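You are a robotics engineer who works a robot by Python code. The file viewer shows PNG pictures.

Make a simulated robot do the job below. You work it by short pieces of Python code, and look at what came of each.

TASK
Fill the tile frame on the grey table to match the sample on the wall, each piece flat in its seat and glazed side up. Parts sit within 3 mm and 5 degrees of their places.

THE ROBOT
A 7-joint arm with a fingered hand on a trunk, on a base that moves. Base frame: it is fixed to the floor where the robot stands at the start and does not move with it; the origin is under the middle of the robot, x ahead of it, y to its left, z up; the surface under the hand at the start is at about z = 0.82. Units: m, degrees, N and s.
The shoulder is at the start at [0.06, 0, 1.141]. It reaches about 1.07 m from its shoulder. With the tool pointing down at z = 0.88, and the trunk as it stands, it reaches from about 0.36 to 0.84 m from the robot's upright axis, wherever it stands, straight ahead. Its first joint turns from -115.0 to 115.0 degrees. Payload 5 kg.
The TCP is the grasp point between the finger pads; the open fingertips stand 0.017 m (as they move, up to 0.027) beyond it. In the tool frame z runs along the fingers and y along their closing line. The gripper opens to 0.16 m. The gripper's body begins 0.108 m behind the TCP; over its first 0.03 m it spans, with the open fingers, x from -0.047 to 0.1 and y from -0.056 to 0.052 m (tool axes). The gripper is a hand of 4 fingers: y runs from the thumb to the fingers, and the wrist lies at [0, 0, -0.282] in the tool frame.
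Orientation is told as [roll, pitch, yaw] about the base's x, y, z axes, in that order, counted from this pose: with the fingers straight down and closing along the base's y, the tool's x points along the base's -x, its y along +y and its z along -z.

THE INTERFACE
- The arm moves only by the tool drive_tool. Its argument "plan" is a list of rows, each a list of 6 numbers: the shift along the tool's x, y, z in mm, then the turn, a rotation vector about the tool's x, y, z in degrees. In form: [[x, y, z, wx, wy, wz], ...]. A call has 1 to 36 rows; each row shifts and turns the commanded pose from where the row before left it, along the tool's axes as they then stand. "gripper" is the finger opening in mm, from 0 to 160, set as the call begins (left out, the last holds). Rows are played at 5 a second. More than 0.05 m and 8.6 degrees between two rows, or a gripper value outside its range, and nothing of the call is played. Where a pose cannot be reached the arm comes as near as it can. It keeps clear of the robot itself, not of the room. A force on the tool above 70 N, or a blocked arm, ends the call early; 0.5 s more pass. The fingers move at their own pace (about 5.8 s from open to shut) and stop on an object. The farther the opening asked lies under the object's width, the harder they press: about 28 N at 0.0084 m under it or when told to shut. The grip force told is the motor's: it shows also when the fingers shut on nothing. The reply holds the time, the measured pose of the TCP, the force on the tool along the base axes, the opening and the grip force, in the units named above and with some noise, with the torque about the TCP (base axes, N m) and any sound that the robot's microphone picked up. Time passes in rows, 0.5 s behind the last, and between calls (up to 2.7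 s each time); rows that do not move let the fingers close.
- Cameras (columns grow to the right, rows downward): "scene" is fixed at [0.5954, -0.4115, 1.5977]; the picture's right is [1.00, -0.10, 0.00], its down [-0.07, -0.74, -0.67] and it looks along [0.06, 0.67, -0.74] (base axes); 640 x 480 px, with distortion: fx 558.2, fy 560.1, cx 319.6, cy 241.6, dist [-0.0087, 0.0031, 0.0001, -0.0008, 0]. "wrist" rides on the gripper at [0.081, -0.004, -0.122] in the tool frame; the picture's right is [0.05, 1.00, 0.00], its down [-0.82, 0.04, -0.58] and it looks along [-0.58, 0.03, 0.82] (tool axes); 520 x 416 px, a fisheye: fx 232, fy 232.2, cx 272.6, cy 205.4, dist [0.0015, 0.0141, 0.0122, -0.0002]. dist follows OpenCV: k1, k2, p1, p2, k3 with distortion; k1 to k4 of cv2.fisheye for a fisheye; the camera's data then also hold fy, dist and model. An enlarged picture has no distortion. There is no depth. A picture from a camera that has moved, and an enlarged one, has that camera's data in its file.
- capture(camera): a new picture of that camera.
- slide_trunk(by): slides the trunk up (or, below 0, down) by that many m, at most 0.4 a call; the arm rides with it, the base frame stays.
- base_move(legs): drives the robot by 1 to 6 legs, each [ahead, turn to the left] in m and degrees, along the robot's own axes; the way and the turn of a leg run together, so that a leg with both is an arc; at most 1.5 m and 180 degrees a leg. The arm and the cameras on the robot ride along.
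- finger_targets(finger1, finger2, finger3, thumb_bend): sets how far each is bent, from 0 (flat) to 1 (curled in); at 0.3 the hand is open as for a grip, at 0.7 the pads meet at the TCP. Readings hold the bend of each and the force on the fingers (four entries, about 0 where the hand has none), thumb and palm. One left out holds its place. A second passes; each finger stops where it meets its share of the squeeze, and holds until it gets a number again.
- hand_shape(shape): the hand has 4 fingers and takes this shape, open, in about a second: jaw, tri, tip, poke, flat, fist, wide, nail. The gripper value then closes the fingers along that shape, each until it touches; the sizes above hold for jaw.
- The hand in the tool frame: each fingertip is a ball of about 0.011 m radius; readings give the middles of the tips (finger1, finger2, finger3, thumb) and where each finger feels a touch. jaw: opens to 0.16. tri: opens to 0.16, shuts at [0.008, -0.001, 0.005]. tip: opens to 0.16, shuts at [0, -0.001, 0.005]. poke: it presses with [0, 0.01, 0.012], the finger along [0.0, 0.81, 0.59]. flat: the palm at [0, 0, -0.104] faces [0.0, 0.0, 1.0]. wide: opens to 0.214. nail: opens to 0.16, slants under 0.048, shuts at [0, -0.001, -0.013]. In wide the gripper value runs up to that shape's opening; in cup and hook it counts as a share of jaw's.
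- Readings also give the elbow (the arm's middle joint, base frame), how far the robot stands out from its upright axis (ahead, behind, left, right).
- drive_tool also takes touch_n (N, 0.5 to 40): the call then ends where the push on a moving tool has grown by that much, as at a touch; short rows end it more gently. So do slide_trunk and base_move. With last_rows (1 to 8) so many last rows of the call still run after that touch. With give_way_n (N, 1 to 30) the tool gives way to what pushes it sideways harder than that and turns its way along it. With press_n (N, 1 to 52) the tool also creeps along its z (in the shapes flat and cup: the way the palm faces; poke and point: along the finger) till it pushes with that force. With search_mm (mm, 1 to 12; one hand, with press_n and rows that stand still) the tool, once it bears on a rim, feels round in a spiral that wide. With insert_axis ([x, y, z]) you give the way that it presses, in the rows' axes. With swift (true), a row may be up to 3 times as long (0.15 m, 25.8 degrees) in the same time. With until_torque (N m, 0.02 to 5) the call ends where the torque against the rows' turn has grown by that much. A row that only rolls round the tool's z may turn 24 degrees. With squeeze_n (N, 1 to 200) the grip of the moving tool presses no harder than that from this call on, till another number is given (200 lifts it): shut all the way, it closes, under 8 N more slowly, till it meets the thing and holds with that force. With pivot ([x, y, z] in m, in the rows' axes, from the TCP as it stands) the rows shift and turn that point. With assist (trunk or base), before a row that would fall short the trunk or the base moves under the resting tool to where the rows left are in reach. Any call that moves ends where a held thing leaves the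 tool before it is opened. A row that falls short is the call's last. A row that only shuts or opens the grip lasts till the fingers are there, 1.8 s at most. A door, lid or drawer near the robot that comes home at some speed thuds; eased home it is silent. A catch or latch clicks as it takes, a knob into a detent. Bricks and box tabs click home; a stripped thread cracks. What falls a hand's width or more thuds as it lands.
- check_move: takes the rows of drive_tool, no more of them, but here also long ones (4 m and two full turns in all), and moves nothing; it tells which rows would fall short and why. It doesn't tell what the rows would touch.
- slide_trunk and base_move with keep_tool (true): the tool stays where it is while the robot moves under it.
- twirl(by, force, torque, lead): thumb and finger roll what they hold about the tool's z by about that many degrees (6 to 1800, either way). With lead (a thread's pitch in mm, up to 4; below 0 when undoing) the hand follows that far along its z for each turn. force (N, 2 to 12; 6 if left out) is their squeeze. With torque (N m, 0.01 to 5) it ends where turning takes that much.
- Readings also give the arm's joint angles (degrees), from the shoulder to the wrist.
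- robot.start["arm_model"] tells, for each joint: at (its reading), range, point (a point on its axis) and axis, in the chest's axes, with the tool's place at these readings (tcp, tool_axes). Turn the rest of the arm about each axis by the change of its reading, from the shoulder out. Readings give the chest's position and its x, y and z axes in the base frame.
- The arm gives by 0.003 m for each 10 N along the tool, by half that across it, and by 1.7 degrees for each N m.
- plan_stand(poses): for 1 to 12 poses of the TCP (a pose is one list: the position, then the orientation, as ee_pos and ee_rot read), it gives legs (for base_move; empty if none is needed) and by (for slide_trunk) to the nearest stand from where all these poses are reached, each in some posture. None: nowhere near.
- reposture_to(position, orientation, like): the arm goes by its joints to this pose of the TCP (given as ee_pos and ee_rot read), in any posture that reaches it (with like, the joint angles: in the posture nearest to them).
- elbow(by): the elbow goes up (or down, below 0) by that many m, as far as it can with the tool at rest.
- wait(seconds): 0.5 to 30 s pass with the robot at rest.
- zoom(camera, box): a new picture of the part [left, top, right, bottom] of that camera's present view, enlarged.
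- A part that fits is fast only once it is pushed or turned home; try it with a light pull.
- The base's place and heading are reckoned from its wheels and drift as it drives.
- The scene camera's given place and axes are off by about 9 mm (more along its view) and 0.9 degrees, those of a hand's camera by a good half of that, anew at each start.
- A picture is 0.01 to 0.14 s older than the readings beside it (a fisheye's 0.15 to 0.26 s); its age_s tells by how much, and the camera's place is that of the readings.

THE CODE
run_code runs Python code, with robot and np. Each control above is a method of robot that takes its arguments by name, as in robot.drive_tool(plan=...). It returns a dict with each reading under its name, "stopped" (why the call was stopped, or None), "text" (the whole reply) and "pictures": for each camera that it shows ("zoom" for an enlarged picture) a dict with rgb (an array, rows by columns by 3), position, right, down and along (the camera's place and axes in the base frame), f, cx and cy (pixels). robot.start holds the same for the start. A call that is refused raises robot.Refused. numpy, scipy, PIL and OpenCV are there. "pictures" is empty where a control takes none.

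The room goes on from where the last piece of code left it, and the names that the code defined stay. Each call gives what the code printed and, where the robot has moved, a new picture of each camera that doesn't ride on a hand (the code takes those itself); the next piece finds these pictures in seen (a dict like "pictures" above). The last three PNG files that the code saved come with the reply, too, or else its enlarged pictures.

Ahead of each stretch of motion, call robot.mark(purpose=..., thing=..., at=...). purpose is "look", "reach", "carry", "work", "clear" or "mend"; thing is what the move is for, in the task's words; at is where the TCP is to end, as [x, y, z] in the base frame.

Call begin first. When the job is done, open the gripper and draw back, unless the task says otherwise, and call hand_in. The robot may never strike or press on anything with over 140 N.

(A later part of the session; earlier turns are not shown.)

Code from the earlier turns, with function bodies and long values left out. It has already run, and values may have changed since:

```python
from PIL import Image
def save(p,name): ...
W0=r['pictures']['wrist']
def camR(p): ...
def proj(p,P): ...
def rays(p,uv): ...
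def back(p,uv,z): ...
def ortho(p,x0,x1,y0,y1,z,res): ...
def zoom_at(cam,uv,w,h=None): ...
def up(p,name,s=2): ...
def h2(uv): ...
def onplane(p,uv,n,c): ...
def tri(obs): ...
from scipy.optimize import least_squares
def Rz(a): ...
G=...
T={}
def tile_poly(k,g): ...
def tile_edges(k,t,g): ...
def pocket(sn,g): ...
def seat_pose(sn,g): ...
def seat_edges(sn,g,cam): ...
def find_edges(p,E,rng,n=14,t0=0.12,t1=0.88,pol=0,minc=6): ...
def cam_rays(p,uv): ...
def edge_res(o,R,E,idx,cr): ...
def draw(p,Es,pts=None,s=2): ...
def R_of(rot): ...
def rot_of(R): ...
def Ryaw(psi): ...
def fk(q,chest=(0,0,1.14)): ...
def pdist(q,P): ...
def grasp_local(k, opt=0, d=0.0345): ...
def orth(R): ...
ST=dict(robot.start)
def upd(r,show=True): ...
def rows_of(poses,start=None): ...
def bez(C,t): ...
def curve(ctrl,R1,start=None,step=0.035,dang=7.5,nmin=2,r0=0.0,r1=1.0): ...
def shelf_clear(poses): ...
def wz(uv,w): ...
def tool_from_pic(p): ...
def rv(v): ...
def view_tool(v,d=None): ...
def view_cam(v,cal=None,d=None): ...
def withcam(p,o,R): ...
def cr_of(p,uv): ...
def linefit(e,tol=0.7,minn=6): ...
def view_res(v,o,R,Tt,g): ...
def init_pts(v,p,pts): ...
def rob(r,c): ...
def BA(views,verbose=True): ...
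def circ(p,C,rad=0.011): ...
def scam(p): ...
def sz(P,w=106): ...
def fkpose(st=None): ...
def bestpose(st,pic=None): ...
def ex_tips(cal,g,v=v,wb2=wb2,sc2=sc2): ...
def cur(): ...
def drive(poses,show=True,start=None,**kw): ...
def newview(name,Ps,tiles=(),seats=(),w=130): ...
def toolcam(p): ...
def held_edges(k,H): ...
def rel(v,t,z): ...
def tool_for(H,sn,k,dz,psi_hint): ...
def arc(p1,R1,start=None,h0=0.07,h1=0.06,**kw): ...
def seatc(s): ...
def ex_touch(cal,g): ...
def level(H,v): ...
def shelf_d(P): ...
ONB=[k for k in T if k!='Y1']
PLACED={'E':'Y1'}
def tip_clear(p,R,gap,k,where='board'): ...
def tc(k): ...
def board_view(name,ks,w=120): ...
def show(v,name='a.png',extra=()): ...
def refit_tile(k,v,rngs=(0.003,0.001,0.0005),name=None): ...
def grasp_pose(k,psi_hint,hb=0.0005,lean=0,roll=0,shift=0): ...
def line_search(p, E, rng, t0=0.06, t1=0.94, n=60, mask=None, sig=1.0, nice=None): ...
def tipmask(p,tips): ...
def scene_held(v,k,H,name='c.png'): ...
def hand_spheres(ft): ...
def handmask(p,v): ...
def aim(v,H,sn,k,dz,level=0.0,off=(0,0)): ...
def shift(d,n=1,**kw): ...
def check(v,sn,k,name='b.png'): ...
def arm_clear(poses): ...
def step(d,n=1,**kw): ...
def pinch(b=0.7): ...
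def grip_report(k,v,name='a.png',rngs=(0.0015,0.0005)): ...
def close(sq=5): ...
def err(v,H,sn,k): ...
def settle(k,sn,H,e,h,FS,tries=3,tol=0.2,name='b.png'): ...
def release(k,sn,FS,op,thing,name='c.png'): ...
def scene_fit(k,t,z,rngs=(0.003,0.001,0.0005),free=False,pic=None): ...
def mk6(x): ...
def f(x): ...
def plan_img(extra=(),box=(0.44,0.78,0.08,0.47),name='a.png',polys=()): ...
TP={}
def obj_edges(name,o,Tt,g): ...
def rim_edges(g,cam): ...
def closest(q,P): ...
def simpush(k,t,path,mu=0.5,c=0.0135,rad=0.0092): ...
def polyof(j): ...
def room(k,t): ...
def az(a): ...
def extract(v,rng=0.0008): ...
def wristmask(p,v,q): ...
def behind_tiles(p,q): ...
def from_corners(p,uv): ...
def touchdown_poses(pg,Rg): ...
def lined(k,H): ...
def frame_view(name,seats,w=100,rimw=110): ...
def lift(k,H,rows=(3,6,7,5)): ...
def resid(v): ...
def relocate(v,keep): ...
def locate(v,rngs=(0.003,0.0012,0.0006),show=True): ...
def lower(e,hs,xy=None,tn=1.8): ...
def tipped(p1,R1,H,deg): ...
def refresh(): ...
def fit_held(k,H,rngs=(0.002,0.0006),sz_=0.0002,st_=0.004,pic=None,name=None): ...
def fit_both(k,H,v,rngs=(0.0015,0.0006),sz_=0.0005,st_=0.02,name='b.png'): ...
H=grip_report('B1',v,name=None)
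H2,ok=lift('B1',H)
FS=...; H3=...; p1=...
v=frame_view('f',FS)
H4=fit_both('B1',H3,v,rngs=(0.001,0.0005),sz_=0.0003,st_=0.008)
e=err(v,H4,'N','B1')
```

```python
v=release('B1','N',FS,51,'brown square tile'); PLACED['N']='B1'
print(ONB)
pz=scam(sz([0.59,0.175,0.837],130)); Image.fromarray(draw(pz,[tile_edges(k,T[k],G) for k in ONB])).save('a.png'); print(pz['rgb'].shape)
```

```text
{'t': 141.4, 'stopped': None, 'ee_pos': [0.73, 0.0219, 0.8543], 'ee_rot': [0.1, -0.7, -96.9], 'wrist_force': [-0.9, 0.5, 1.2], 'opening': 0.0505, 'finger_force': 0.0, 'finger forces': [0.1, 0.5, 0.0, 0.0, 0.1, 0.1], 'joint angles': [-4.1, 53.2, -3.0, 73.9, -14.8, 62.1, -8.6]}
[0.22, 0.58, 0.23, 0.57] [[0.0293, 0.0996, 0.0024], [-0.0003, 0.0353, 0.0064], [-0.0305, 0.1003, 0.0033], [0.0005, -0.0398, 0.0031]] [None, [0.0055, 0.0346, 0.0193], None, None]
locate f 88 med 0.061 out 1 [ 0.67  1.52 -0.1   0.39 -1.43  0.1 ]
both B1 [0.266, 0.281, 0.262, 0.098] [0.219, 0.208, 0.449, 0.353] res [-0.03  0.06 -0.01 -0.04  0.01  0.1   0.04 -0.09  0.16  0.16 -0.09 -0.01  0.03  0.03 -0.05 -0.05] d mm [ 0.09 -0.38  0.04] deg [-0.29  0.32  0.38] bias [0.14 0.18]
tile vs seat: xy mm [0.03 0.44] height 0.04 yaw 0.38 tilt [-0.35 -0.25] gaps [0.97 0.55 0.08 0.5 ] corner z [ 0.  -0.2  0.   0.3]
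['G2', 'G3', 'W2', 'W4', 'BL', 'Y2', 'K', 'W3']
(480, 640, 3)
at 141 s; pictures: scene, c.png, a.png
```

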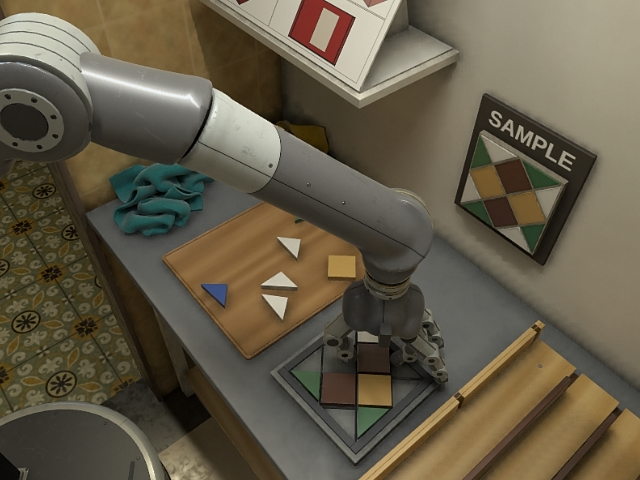

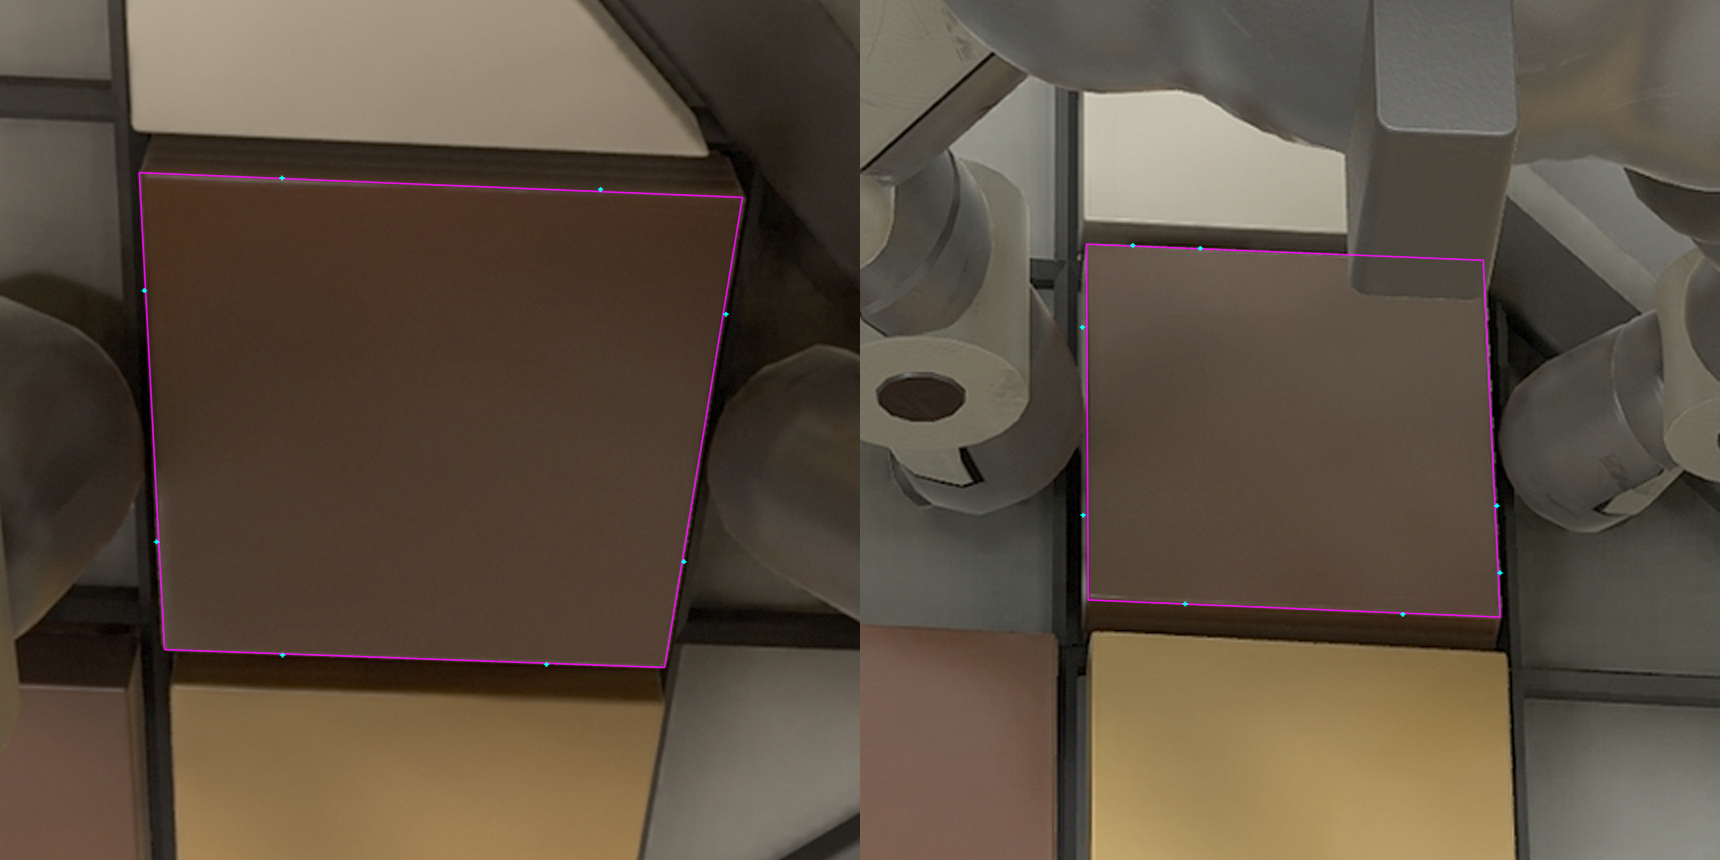

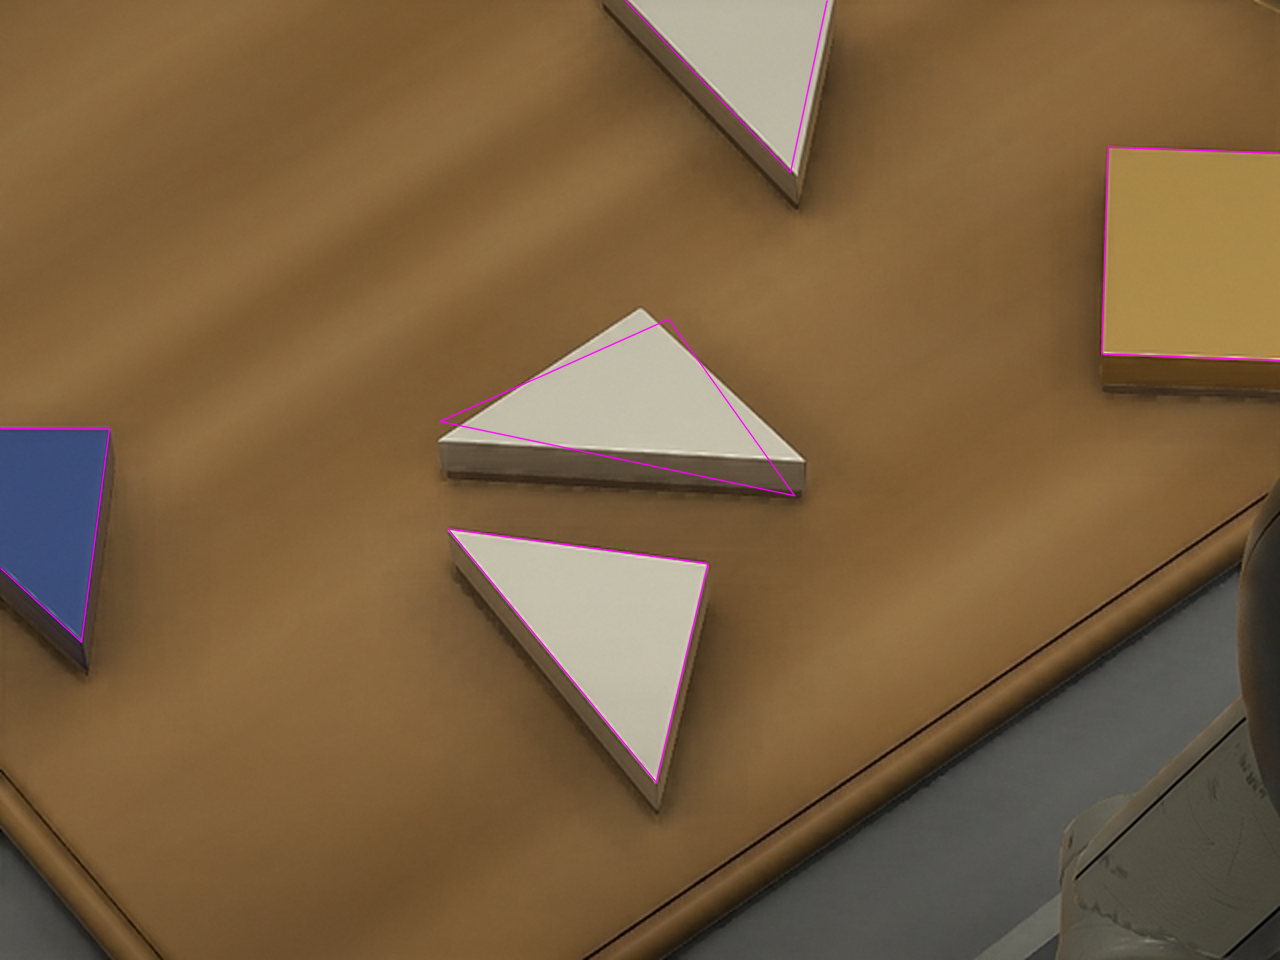

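```python
T['W3']=scene_fit('W3',from_corners(pz,np.array([[641,308],[439,440],[805,461]])/2),G['zt'],rngs=(0.0015,0.0005))
T['W4']=scene_fit('W4',T['W4'],G['zt'],rngs=(0.0015,0.0005))
T['W2']=scene_fit('W2',T['W2'],G['zt'],rngs=(0.003,0.001,0.0005))
T['Y2']=scene_fit('Y2',T['Y2'],G['zt'],rngs=(0.0015,0.0005))
LEANING=False
ex=[]
for ph in(-58,-238):
    pg,Rg,gap=grasp_pose('W4',ph,roll=-0.5); print(pg,rot_of(Rg),gap,tip_clear(pg,Rg,0.038,'W4'))
pg,Rg,gap=grasp_pose('W4',-58,roll=-0.5)
ex=[((pg+Rg@c)[:2],r) for c,r in(([0,.019+.011,.006],.011),([0,-.019-.013,.004],.013),([.03,.12,0],.012),([-.03,.12,0],.012),([.03,.1,0],.012),([-.03,.1,0],.012))]
plan_img(ex)
for sn,ph in(('Se',-52),('En',38),('Ws',-142),('Wn',-142),('Ne',-232),('Ne',-52),('Wn',38),('W',-7),('W',-97),('W',-187)):
    k='Y2' if sn=='W' else 'W4'
    Tk=T[k].copy(); T[k]=seat_pose(sn,G)[0].copy(); p,R,g=grasp_pose(k,ph); T[k]=Tk
    print(sn,rot_of(R),tip_clear(p+[0,0,0.0098+0.001],R,g,k))
```

```text
W3 [0.5888 0.1953] 82.1 [0.04 0.03 0.05 0.05 0.03 0.03]
W4 [0.5848 0.1458] 31.7 [0.02 0.01 0.02 0.01 0.01 0.02]
W2 [0.6147 0.279 ] 33.0 [0.03 0.02 0.03 0.03 0.02 0.02]
Y2 [0.7012 0.2196] 83.5 [0.06 0.06 0.03 0.01 0.05 0.06 0.   0.03]
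[0.5872 0.1473 0.8443] [  0.5      0.     -58.2512] 0.03279300965273885 {'f2': (4.1, 'W3'), 'th': (41.7, 'W3'), 'f1': (9.0, 'Y2'), 'f3': (10.5, 'Y2'), 'f1s': (9.4, 'Y2'), 'f3s': (10.6, 'Y2')}
[0.5872 0.1473 0.8443] [  0.5      0.     121.7488] 0.03279300965273885 {'f2': (42.3, 'W3'), 'th': (1.0, 'W3'), 'f1': (78.0, 'rim1'), 'f3': (36.2, 'BL'), 'f1s': (68.7, 'rim1'), 'f3s': (15.9, 'BL')}
Se [  0.       0.     -52.2795] {'f2': (-8.9, 'E'), 'th': (-2.1, 'rim2'), 'f1': (8.1, 'N'), 'f3': (15.8, 'rim3'), 'f1s': (-5.9, 'N'), 'f3s': (2.6, 'rim3')}
En [ 0.      0.     37.7205] {'f2': (-8.9, 'N'), 'th': (-2.1, 'rim3'), 'f1': (17.6, 'rim1'), 'f3': (8.1, 'Nw'), 'f1s': (15.3, 'N'), 'f3s': (-5.9, 'Nw')}
Ws [   0.        0.     -142.2795] {'f2': (-8.9, 'S'), 'th': (-2.1, 'rim1'), 'f1': (8.1, 'E'), 'f3': (9.1, 'Es'), 'f1s': (-5.9, 'E'), 'f3s': (2.6, 'rim2')}
Wn [   0.        0.     -142.2795] {'f2': (-8.9, 'N'), 'th': (-2.1, 'rim1'), 'f1': (15.8, 'rim0'), 'f3': (8.1, 'E'), 'f1s': (2.6, 'rim0'), 'f3s': (-5.9, 'E')}
Ne [  0.       0.     127.7205] {'f2': (-8.9, 'E'), 'th': (-2.1, 'rim0'), 'f1': (8.1, 'Es'), 'f3': (8.1, 'S'), 'f1s': (-5.9, 'Es'), 'f3s': (-5.9, 'S')}
Ne [  0.       0.     -52.2795] {'f2': (-2.1, 'rim0'), 'th': (-8.9, 'E'), 'f1': (82.5, 'rim0'), 'f3': (82.5, 'rim0'), 'f1s': (59.7, 'rim0'), 'f3s': (59.7, 'rim0')}
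Wn [ 0.      0.     37.7205] {'f2': (-2.1, 'rim1'), 'th': (-8.9, 'N'), 'f1': (34.1, 'W3'), 'f3': (27.9, 'W3'), 'f1s': (39.5, 'W3'), 'f3s': (27.4, 'Y2')}
W [ 0.      0.     -7.2795] {'f2': (3.6, 'rim1'), 'th': (-8.9, 'S'), 'f1': (46.0, 'W3'), 'f3': (24.1, 'rim0'), 'f1s': (32.8, 'rim1'), 'f3s': (1.9, 'rim0')}
W [  0.       0.     -97.2795] {'f2': (-8.9, 'N'), 'th': (1.9, 'rim1'), 'f1': (21.0, 'rim0'), 'f3': (15.7, 'rim3'), 'f1s': (1.9, 'rim0'), 'f3s': (10.5, 'E')}
W [  0.       0.     172.7205] {'f2': (-8.9, 'S'), 'th': (1.9, 'rim1'), 'f1': (8.1, 'Es'), 'f3': (21.0, 'rim2'), 'f1s': (-5.9, 'Es'), 'f3s': (1.9, 'rim2')}
at 141 s; pictures: a.png
```

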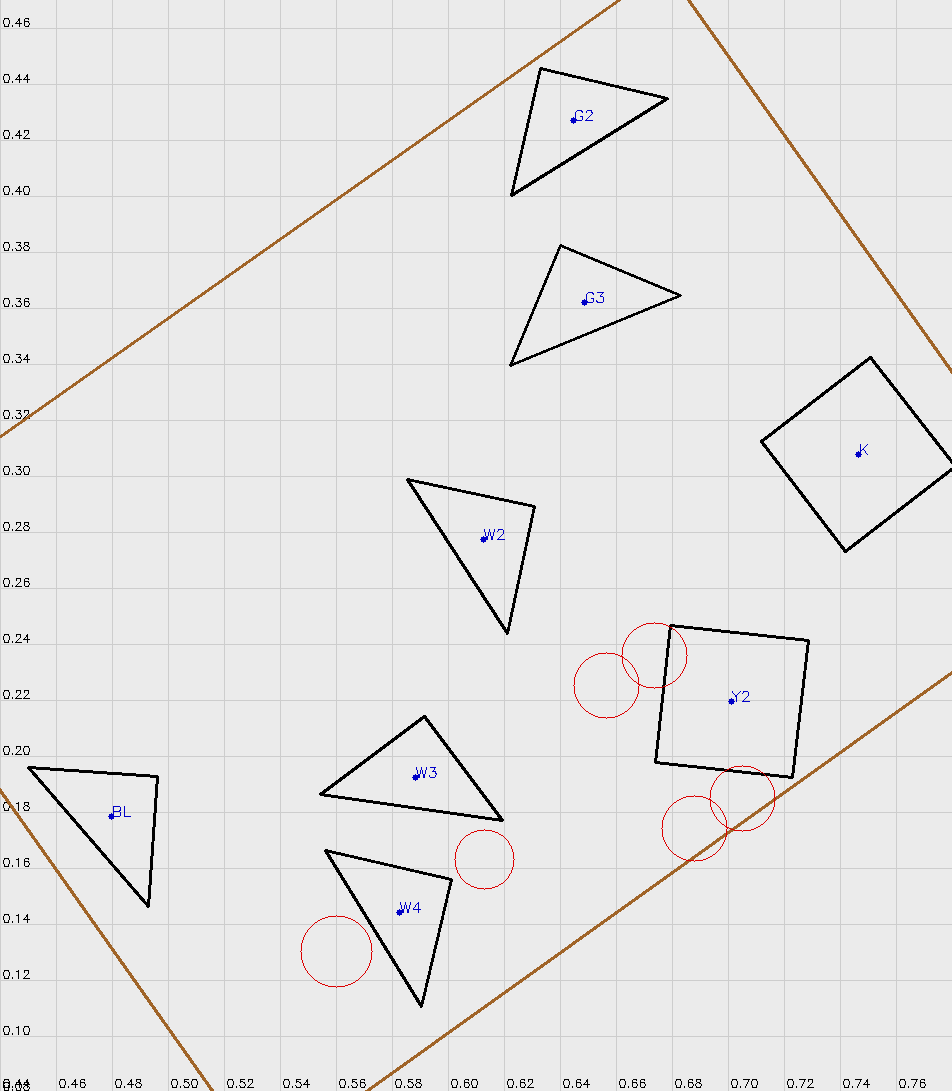

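```python
k='W4'; pg,Rg,gap=grasp_pose(k,-58,roll=-0.5)
p0,R0=cur(); ph=pg+[0,0,0.017]
poses=arc(ph,Rg,h0=0.05,h1=0.04,step=0.03)
print(np.round([p for p,R in poses],4),arm_clear(poses))
n=next(i for i,(p,R) in enumerate(poses) if p[2]>p0[2]+0.018)+1; print(n)
robot.mark(purpose='clear',thing='brown square tile',at=poses[n-1][0].tolist())
r=drive(poses[:n])
if not r['stopped']:
    robot.mark(purpose='reach',thing='white triangle tile',at=pg.tolist())
    r=drive(poses[n:],start=poses[n-1],gripper=38)
    v=board_view('w4',['W4','W3']); H=grip_report(k,v); print(lined(k,H), view_tool(v)[0]-pg, cur()[0]-pg)
    refresh()
```

```text
[[0.7295 0.0219 0.8656]
 [0.7258 0.0251 0.8818]
 [0.712  0.0373 0.8932]
 [0.6929 0.0541 0.8979]
 [0.6717 0.0728 0.8996]
 [0.6499 0.092  0.8997]
 [0.6287 0.1107 0.8981]
 [0.6094 0.1277 0.8946]
 [0.594  0.1413 0.8871]
 [0.5875 0.147  0.8729]
 [0.5872 0.1473 0.8613]] [139 134 121 105  92  82  79  81  86  89  92]
2
{'t': 142.3, 'stopped': None, 'ee_pos': [0.7266, 0.0261, 0.8812], 'ee_rot': [0.2, -0.7, -94.6], 'wrist_force': [-0.2, -1.3, 0.0], 'opening': 0.051, 'finger_force': 0.1, 'finger forces': [0.0, 0.0, 0.0, 0.0, 0.0, 0.0], 'joint angles': [-4.2, 50.2, -2.6, 75.1, -15.9, 64.0, -11.0]}
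{'t': 144.6, 'stopped': None, 'ee_pos': [0.5885, 0.1505, 0.8618], 'ee_rot': [0.6, 0.1, -58.3], 'wrist_force': [0.0, 0.3, 0.4], 'opening': 0.0401, 'finger_force': 0.0, 'finger forces': [0.0, 0.0, 0.0, 0.0, 0.0, 0.0], 'joint angles': [-10.3, 37.8, 6.9, 103.1, -18.2, 45.3, -22.7]}
locate w4 12 med 0.04 out 0 [ 0.29  0.13 -0.48 -0.45  0.1   1.54]
held W4 step [0.123, 0.216, 0.152] res [ 0. -0. -0. -0. -0.  0.] d mm [ 0.08  0.08 -0.  ] deg [ 0.   -0.    0.12] bias 0.1
tips in tile axes mm [[35.2, 1.0, 18.7], [-26.1, 1.2, 19.4]]
(np.float64(1.0280275108732595), np.float64(19.39433043393097)) [0.0014 0.0023 0.0173] [0.0011 0.0022 0.0179]
Y1 [ 0.7239 -0.0302] 82.6 [0.03 0.04 0.05 0.02 0.02 0.05 0.04 0.03]
    E vs seat [ 0.6  -0.01 -0.09]
G1 [ 0.6294 -0.0067] 37.1 [-0.08 -0.08 -0.09 -0.13 -0.08 -0.06]
    Sw vs seat [ 0.34  0.43 -0.66]
W1 [0.7238 0.066 ] 217.7 [0.04 0.02 0.05 0.03 0.   0.05]
    Nw vs seat [-0.83 -0.7  -0.03]
G4 [ 0.7071 -0.0712] 127.2 [-0.08 -0.11 -0.18 -0.15 -0.11 -0.11]
    Es vs seat [ 0.17 -0.01 -0.48]
B2 [ 0.6707 -0.0239] -7.2 [ 0.02  0.   -0.03 -0.03  0.01  0.01 -0.04 -0.02]
    S vs seat [ 0.63 -0.48  0.04]
B1 [0.7302 0.0233] 172.9 [-0.    0.03 -0.01 -0.01  0.04 -0.   -0.01 -0.01]
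    N vs seat [0.15 0.33 0.18]
at 145 s; pictures: scene, a.png
```

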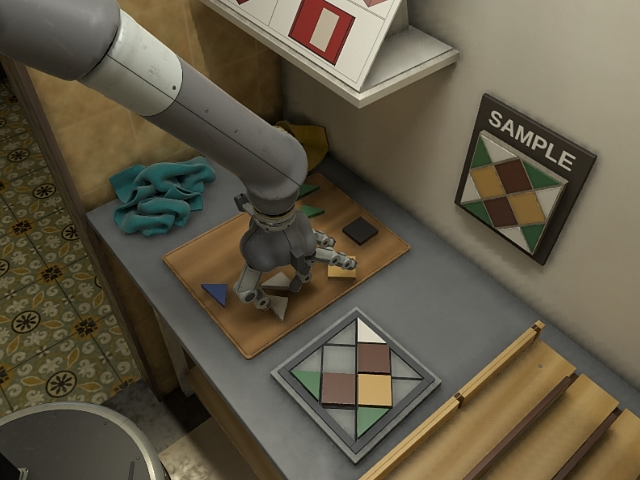

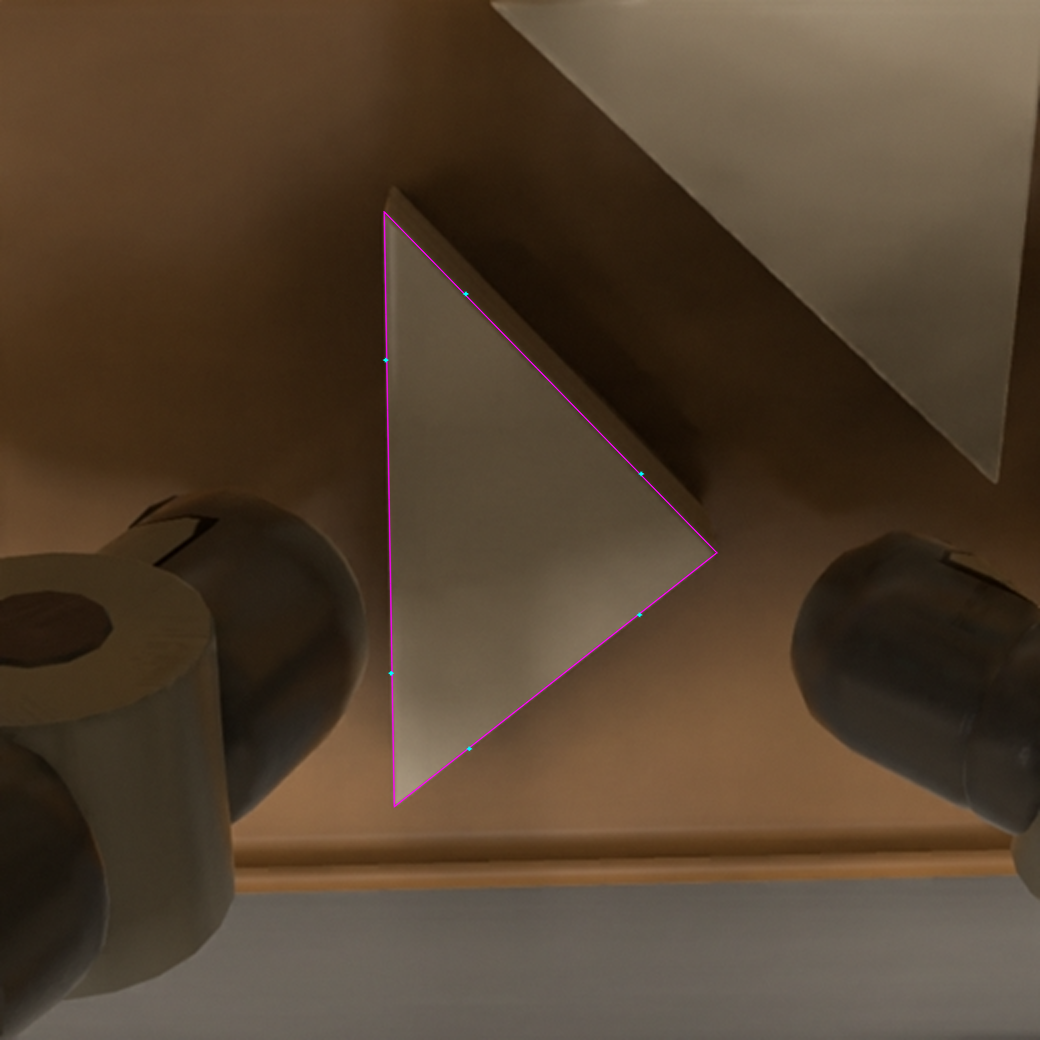

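```python
r=drive(touchdown_poses(pg,Rg),start=view_tool(v),touch_n=2); print(r['bend'],r.get('touch'))
v=board_view('w4',['W4','W3']); H=grip_report(k,v); print(lined(k,H), view_tool(v)[0]-pg, cur()[0]-pg)
```

```text
{'t': 146.6, 'stopped': "stopped in row 7: the force on the tool changed by as much as was asked; the commanded pose now lies on the row's line, as far along as the tool got", 'ee_pos': [0.5865, 0.1473, 0.8454], 'ee_rot': [0.6, 0.1, -58.3], 'wrist_force': [-0.2, -0.4, 2.4], 'opening': 0.0384, 'finger_force': 0.0, 'finger forces': [0.1, 0.0, 0.0, 0.0, 2.5, 0.0], 'joint angles': [-10.2, 39.5, 6.7, 103.3, -17.9, 43.1, -22.0]}
[0.01, 0.61, 0.02, 0.61] [None, None, None, [-0.0007, -0.0364, 0.0184]]
locate w4 12 med 0.045 out 0 [ 0.04  0.3  -1.08 -0.25  0.24  1.17]
held W4 step [0.118, 0.26, 0.148] res [-0.05  0.05  0.03 -0.03  0.   -0.  ] d mm [-0.01  0.1   0.  ] deg [-0.02 -0.03 -0.01] bias 0.09
tips in tile axes mm [[33.0, -0.6, 1.2], [-28.3, -0.5, 2.0]]
(np.float64(-0.6205474719079221), np.float64(2.0246001883266462)) [ 0.0003 -0.0004 -0.0001] [ 0.0002 -0.0007  0.0008]
at 147 s; pictures: scene, a.png
```

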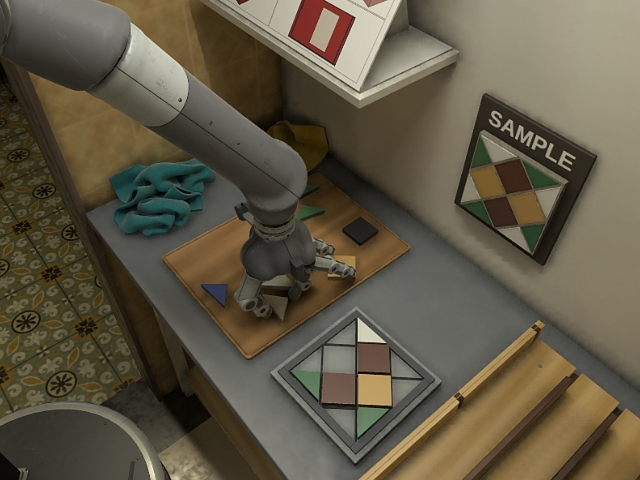

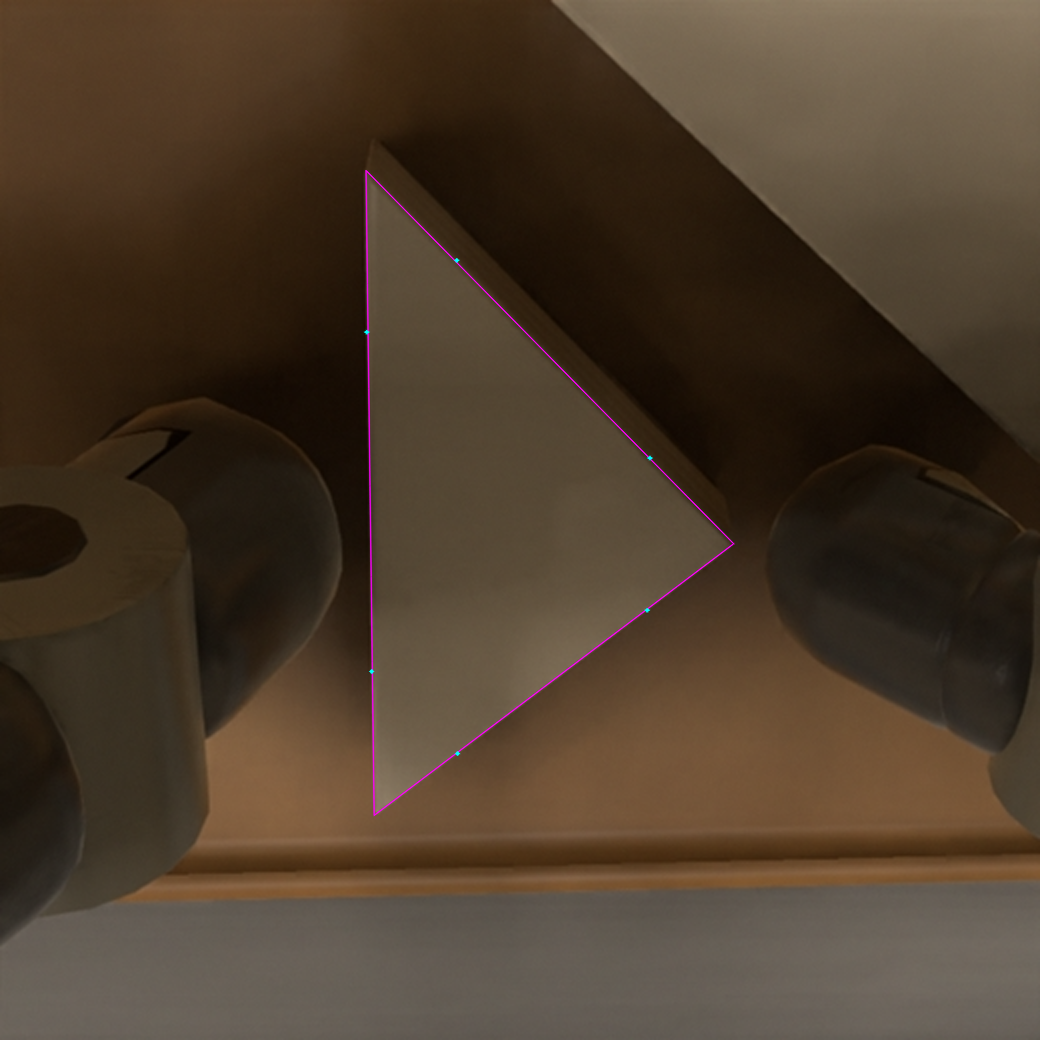

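```python
close()
H,_=fit_held(k,H,name='a.png',rngs=(0.0015,0.0005)); print(lined(k,H))
if 0.025<ST['opening']<0.031 and abs(lined(k,H)[0])<1.5:
    p1,R1=tool_for(H,'Se',k,0.0135,-52)
    robot.mark(purpose='carry',thing='white triangle tile',at=p1.tolist())
    H2,ok=lift(k,H); print(ok)
```

```text
{'t': 147.7, 'stopped': None, 'ee_pos': [0.5865, 0.1459, 0.8445], 'ee_rot': [0.5, 0.1, -58.3], 'wrist_force': [-1.5, -0.8, 1.3], 'opening': 0.0294, 'finger_force': 5.6, 'finger forces': [0.1, 4.5, 0.0, 0.0, 6.6, 0.0], 'joint angles': [-10.2, 39.4, 6.7, 103.5, -17.9, 43.1, -22.0]}
[0.09, 0.63, 0.09, 0.63] [[0.0294, 0.1164, -0.0073], [0.0004, 0.0248, 0.0063], [-0.0303, 0.1157, -0.008], [0.0002, -0.0266, 0.0035]] [None, [0.0017, 0.0164, 0.0068], None, [0.0004, -0.0206, 0.0111]] [-0.52, -0.31, 2.24]
held W4 step [0.12, 0.242, 0.14] res [-0.03  0.03  0.03 -0.03 -0.02  0.02] d mm [ 0.08 -0.19  0.01] deg [ 0.01 -0.04  0.33] bias 0.12
(np.float64(-0.5838383344972831), np.float64(3.5738184893551))
{'t': 149.0, 'stopped': None, 'ee_pos': [0.5864, 0.1466, 0.8678], 'ee_rot': [0.6, 0.0, -58.6], 'wrist_force': [-0.4, 0.3, -0.8], 'opening': 0.029, 'finger_force': 5.3, 'finger forces': [0.0, 4.6, 0.0, 0.1, 4.3, 0.0], 'joint angles': [-9.8, 37.0, 7.0, 103.8, -18.1, 45.4, -23.0]}
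[0.22, 0.63, 0.22, 0.63] [None, [0.0014, 0.017, 0.0065], None, [0.0001, -0.0172, 0.0073]]
held W4 step [0.075, 0.137, 0.09] res [-0.05  0.05  0.02 -0.03  0.01 -0.01] d mm [-0.01 -0.07 -0.02] deg [-0.2  -0.14  0.05] bias 0.05
True
at 149 s; pictures: scene, a.png, b.png
```

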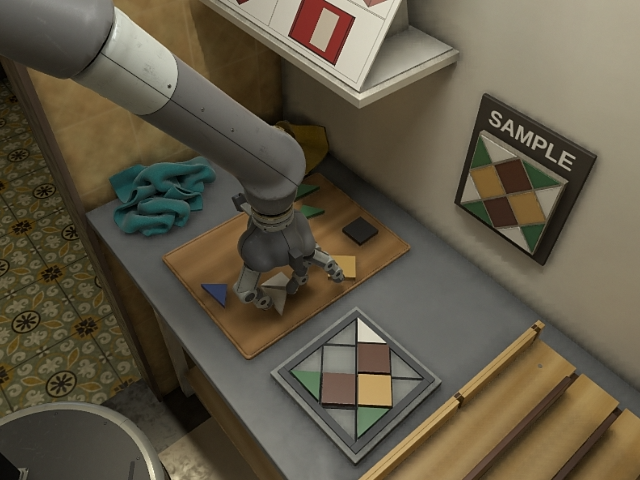

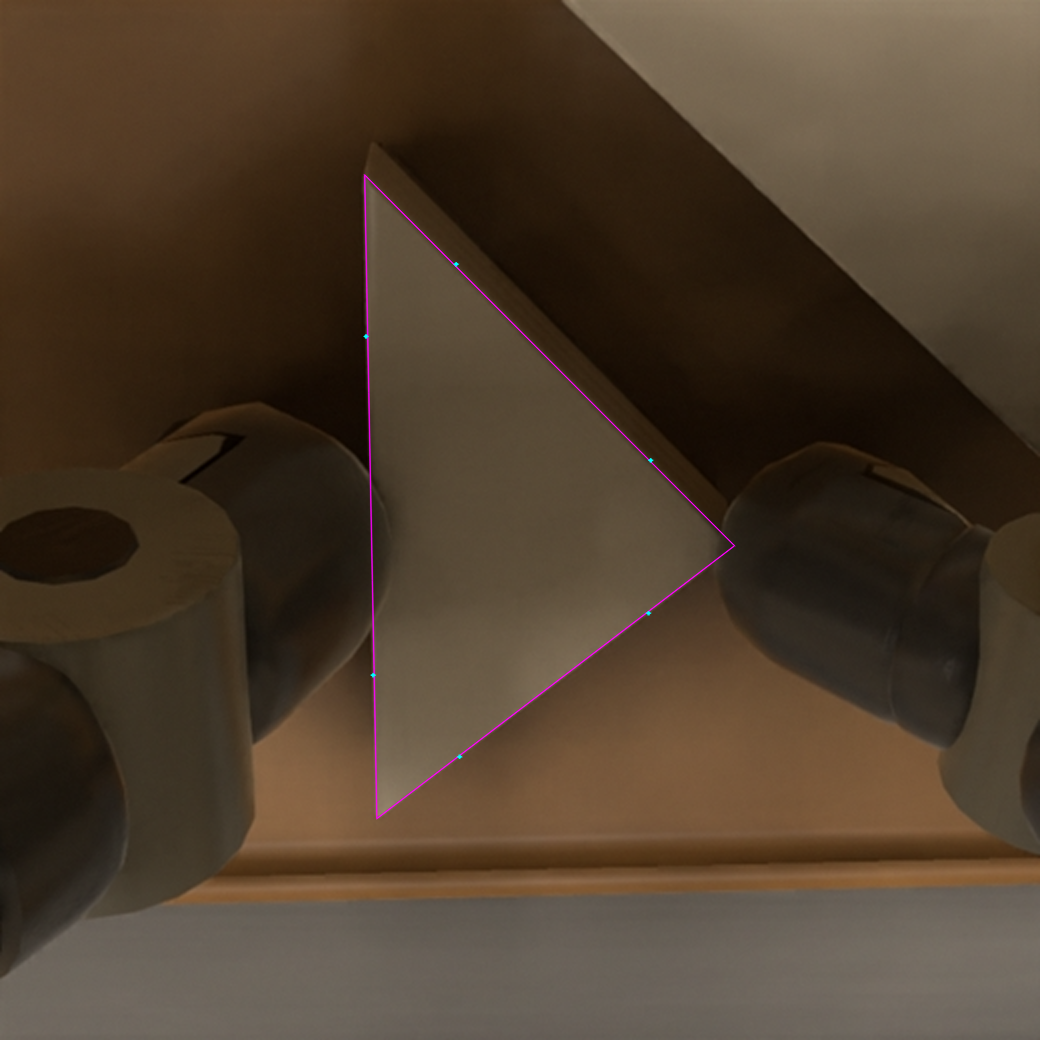

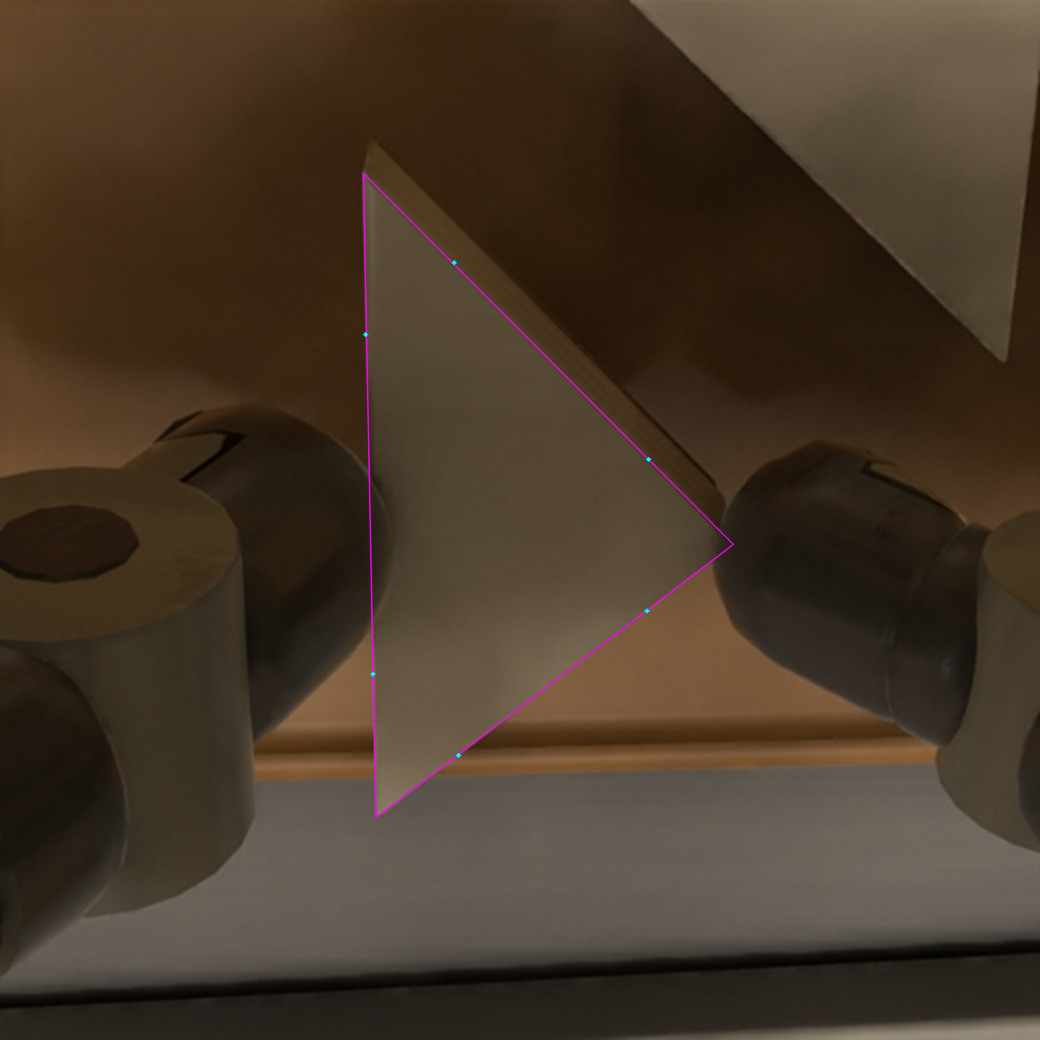

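```python
ONB.remove(k); sn='Se'
p1,R1=tool_for((H2[0],H[1]),sn,k,0.015,-52)
poses=arc(p1,R1,h0=0.012,h1=0.008,step=0.03); print(np.round([p for p,R in poses],4),rot_of(R1))
r=drive(poses); print(r['bend'],r.get('touch'))
FS=['Se','W','Ws','Wn','En','Ne']
v=frame_view('f',FS); H3=fit_both(k,H2,v,rngs=(0.001,0.0005),sz_=0.0003,st_=0.008); e=err(v,H3,sn,k)
```

```text
[[ 0.5891  0.1383  0.8736]
 [ 0.5958  0.1229  0.8756]
 [ 0.6045  0.1029  0.8766]
 [ 0.6147  0.0794  0.8771]
 [ 0.6259  0.0537  0.8773]
 [ 0.6374  0.0273  0.8772]
 [ 0.6486  0.0016  0.8769]
 [ 0.6588 -0.0219  0.8764]
 [ 0.6675 -0.0419  0.8756]
 [ 0.6743 -0.0574  0.8742]
 [ 0.6779 -0.0657  0.8693]] [ 0.8546 -0.5192 44.2994]
{'t': 151.6, 'stopped': None, 'ee_pos': [0.6788, -0.0651, 0.8707], 'ee_rot': [0.2, -0.1, -52.8], 'wrist_force': [0.8, 0.0, -0.5], 'opening': 0.029, 'finger_force': 5.0, 'finger forces': [0.0, 4.4, 0.1, 0.0, 4.3, 0.1], 'joint angles': [11.0, 45.5, 7.2, 86.6, -21.7, 56.1, -53.7]}
[0.22, 0.63, 0.22, 0.63] [None, [0.0011, 0.0161, 0.0066], None, [-0.0006, -0.0172, 0.0069]]
locate f 40 med 0.118 out 6 [-0.33  0.69 -3.14 -0.6   1.56  2.02]
both W4 [0.158, 0.372, 0.188] [0.024, 0.018, 0.649] res [ 0.02  0.05  0.03  0.06 -0.12 -0.02 -0.08 -0.13 -0.14 -0.13  0.11  0.12] d mm [ 0.11 -0.48 -0.88] deg [-0.28  0.4   0.13] bias [ 0.19 -0.1 ]
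tile vs seat: xy mm [1.59 0.05] height 12.02 yaw 0.38 tilt [0.04 0.82] gaps [ 0.46  1.86 -0.99] corner z [11.8 11.8 12.5]
at 152 s; pictures: scene, b.png
```

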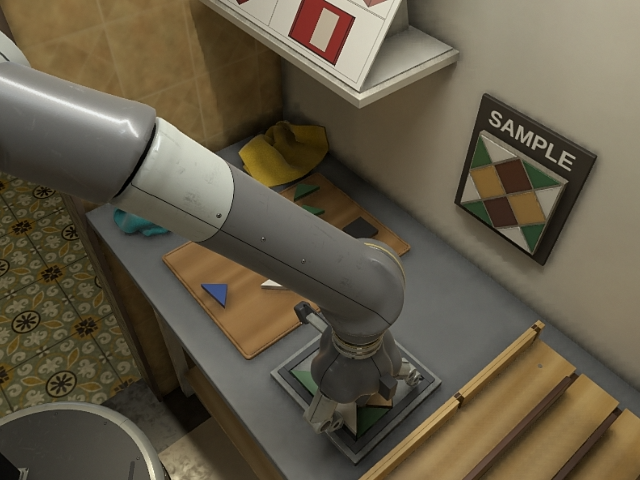

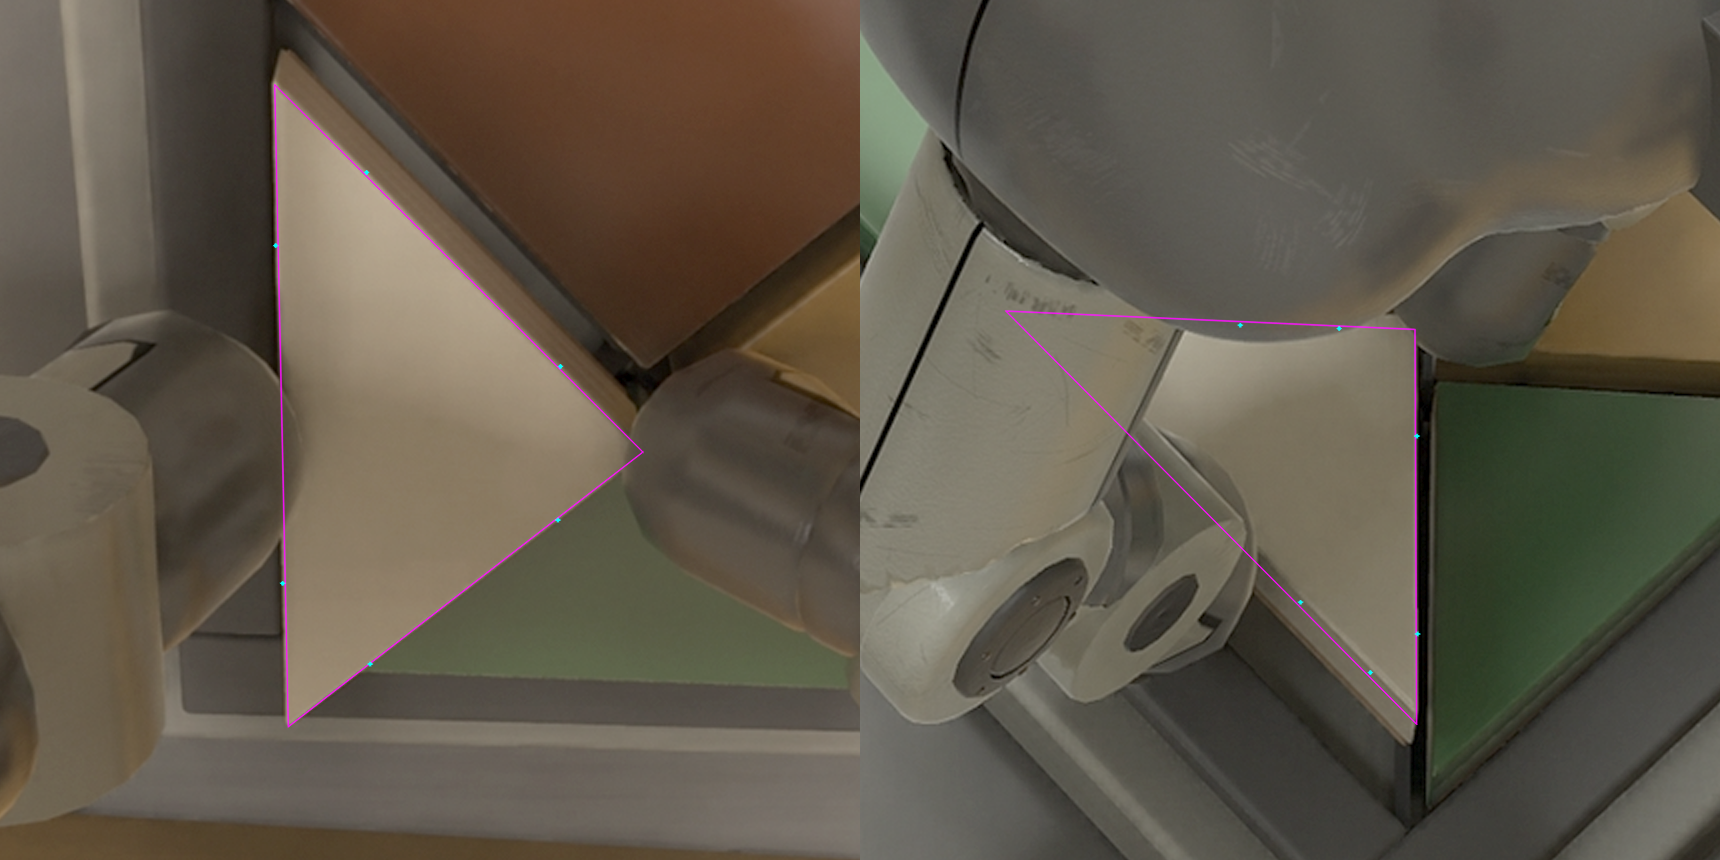

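```python
def vshow(v,name='a.png',c=(262,190),w=330):
    o,R=view_cam(v); pz=wz(c,w); pc=withcam(pz,o,R)
    pts=[]
    for nm,i,cr in v['obs']:
        print(nm,i,np.round(edge_res(o,R,obj_edges(nm,o,T,G),i,cr),2))
        pts+=list(proj(pc,o+(cr@R.T)*0.15))
    Es=[obj_edges(nm,o,T,G) for nm in ['s:rim']+['p:'+s for s in TP]+['s:'+s for s in FS]]
    im=draw(pc,Es,np.array(pts),s=3); Image.fromarray((255*(im/255.)**0.7).astype(np.uint8)).save(name)
vshow(v)
```

```text
s:Se [1 1] [-0.02  0.07]
s:W [0 0 1 1] [0.12 0.07 0.12 0.07]
s:Ws [0 0] [0.22 0.26]
p:E [0 0 1 1] [0.57 0.54 0.1  0.07]
p:Sw [0 0 1 1] [ 0.07 -0.21 -0.22  0.19]
p:Es [1 1] [0.15 0.09]
p:S [0 0 1 1 2 2] [-0.11 -0.18 -0.27 -0.32  0.52  0.47]
p:N [0 0 3 3] [ 0.32  0.26 -0.    0.  ]
s:rim [ 8  8  9  9 10 10 12 12 12 12 13 13] [-0.03 -0.06  0.06  0.03  0.16  0.12 -0.07 -0.11 -0.09 -0.15 -0.01 -0.05]
at 152 s; pictures: a.png
```

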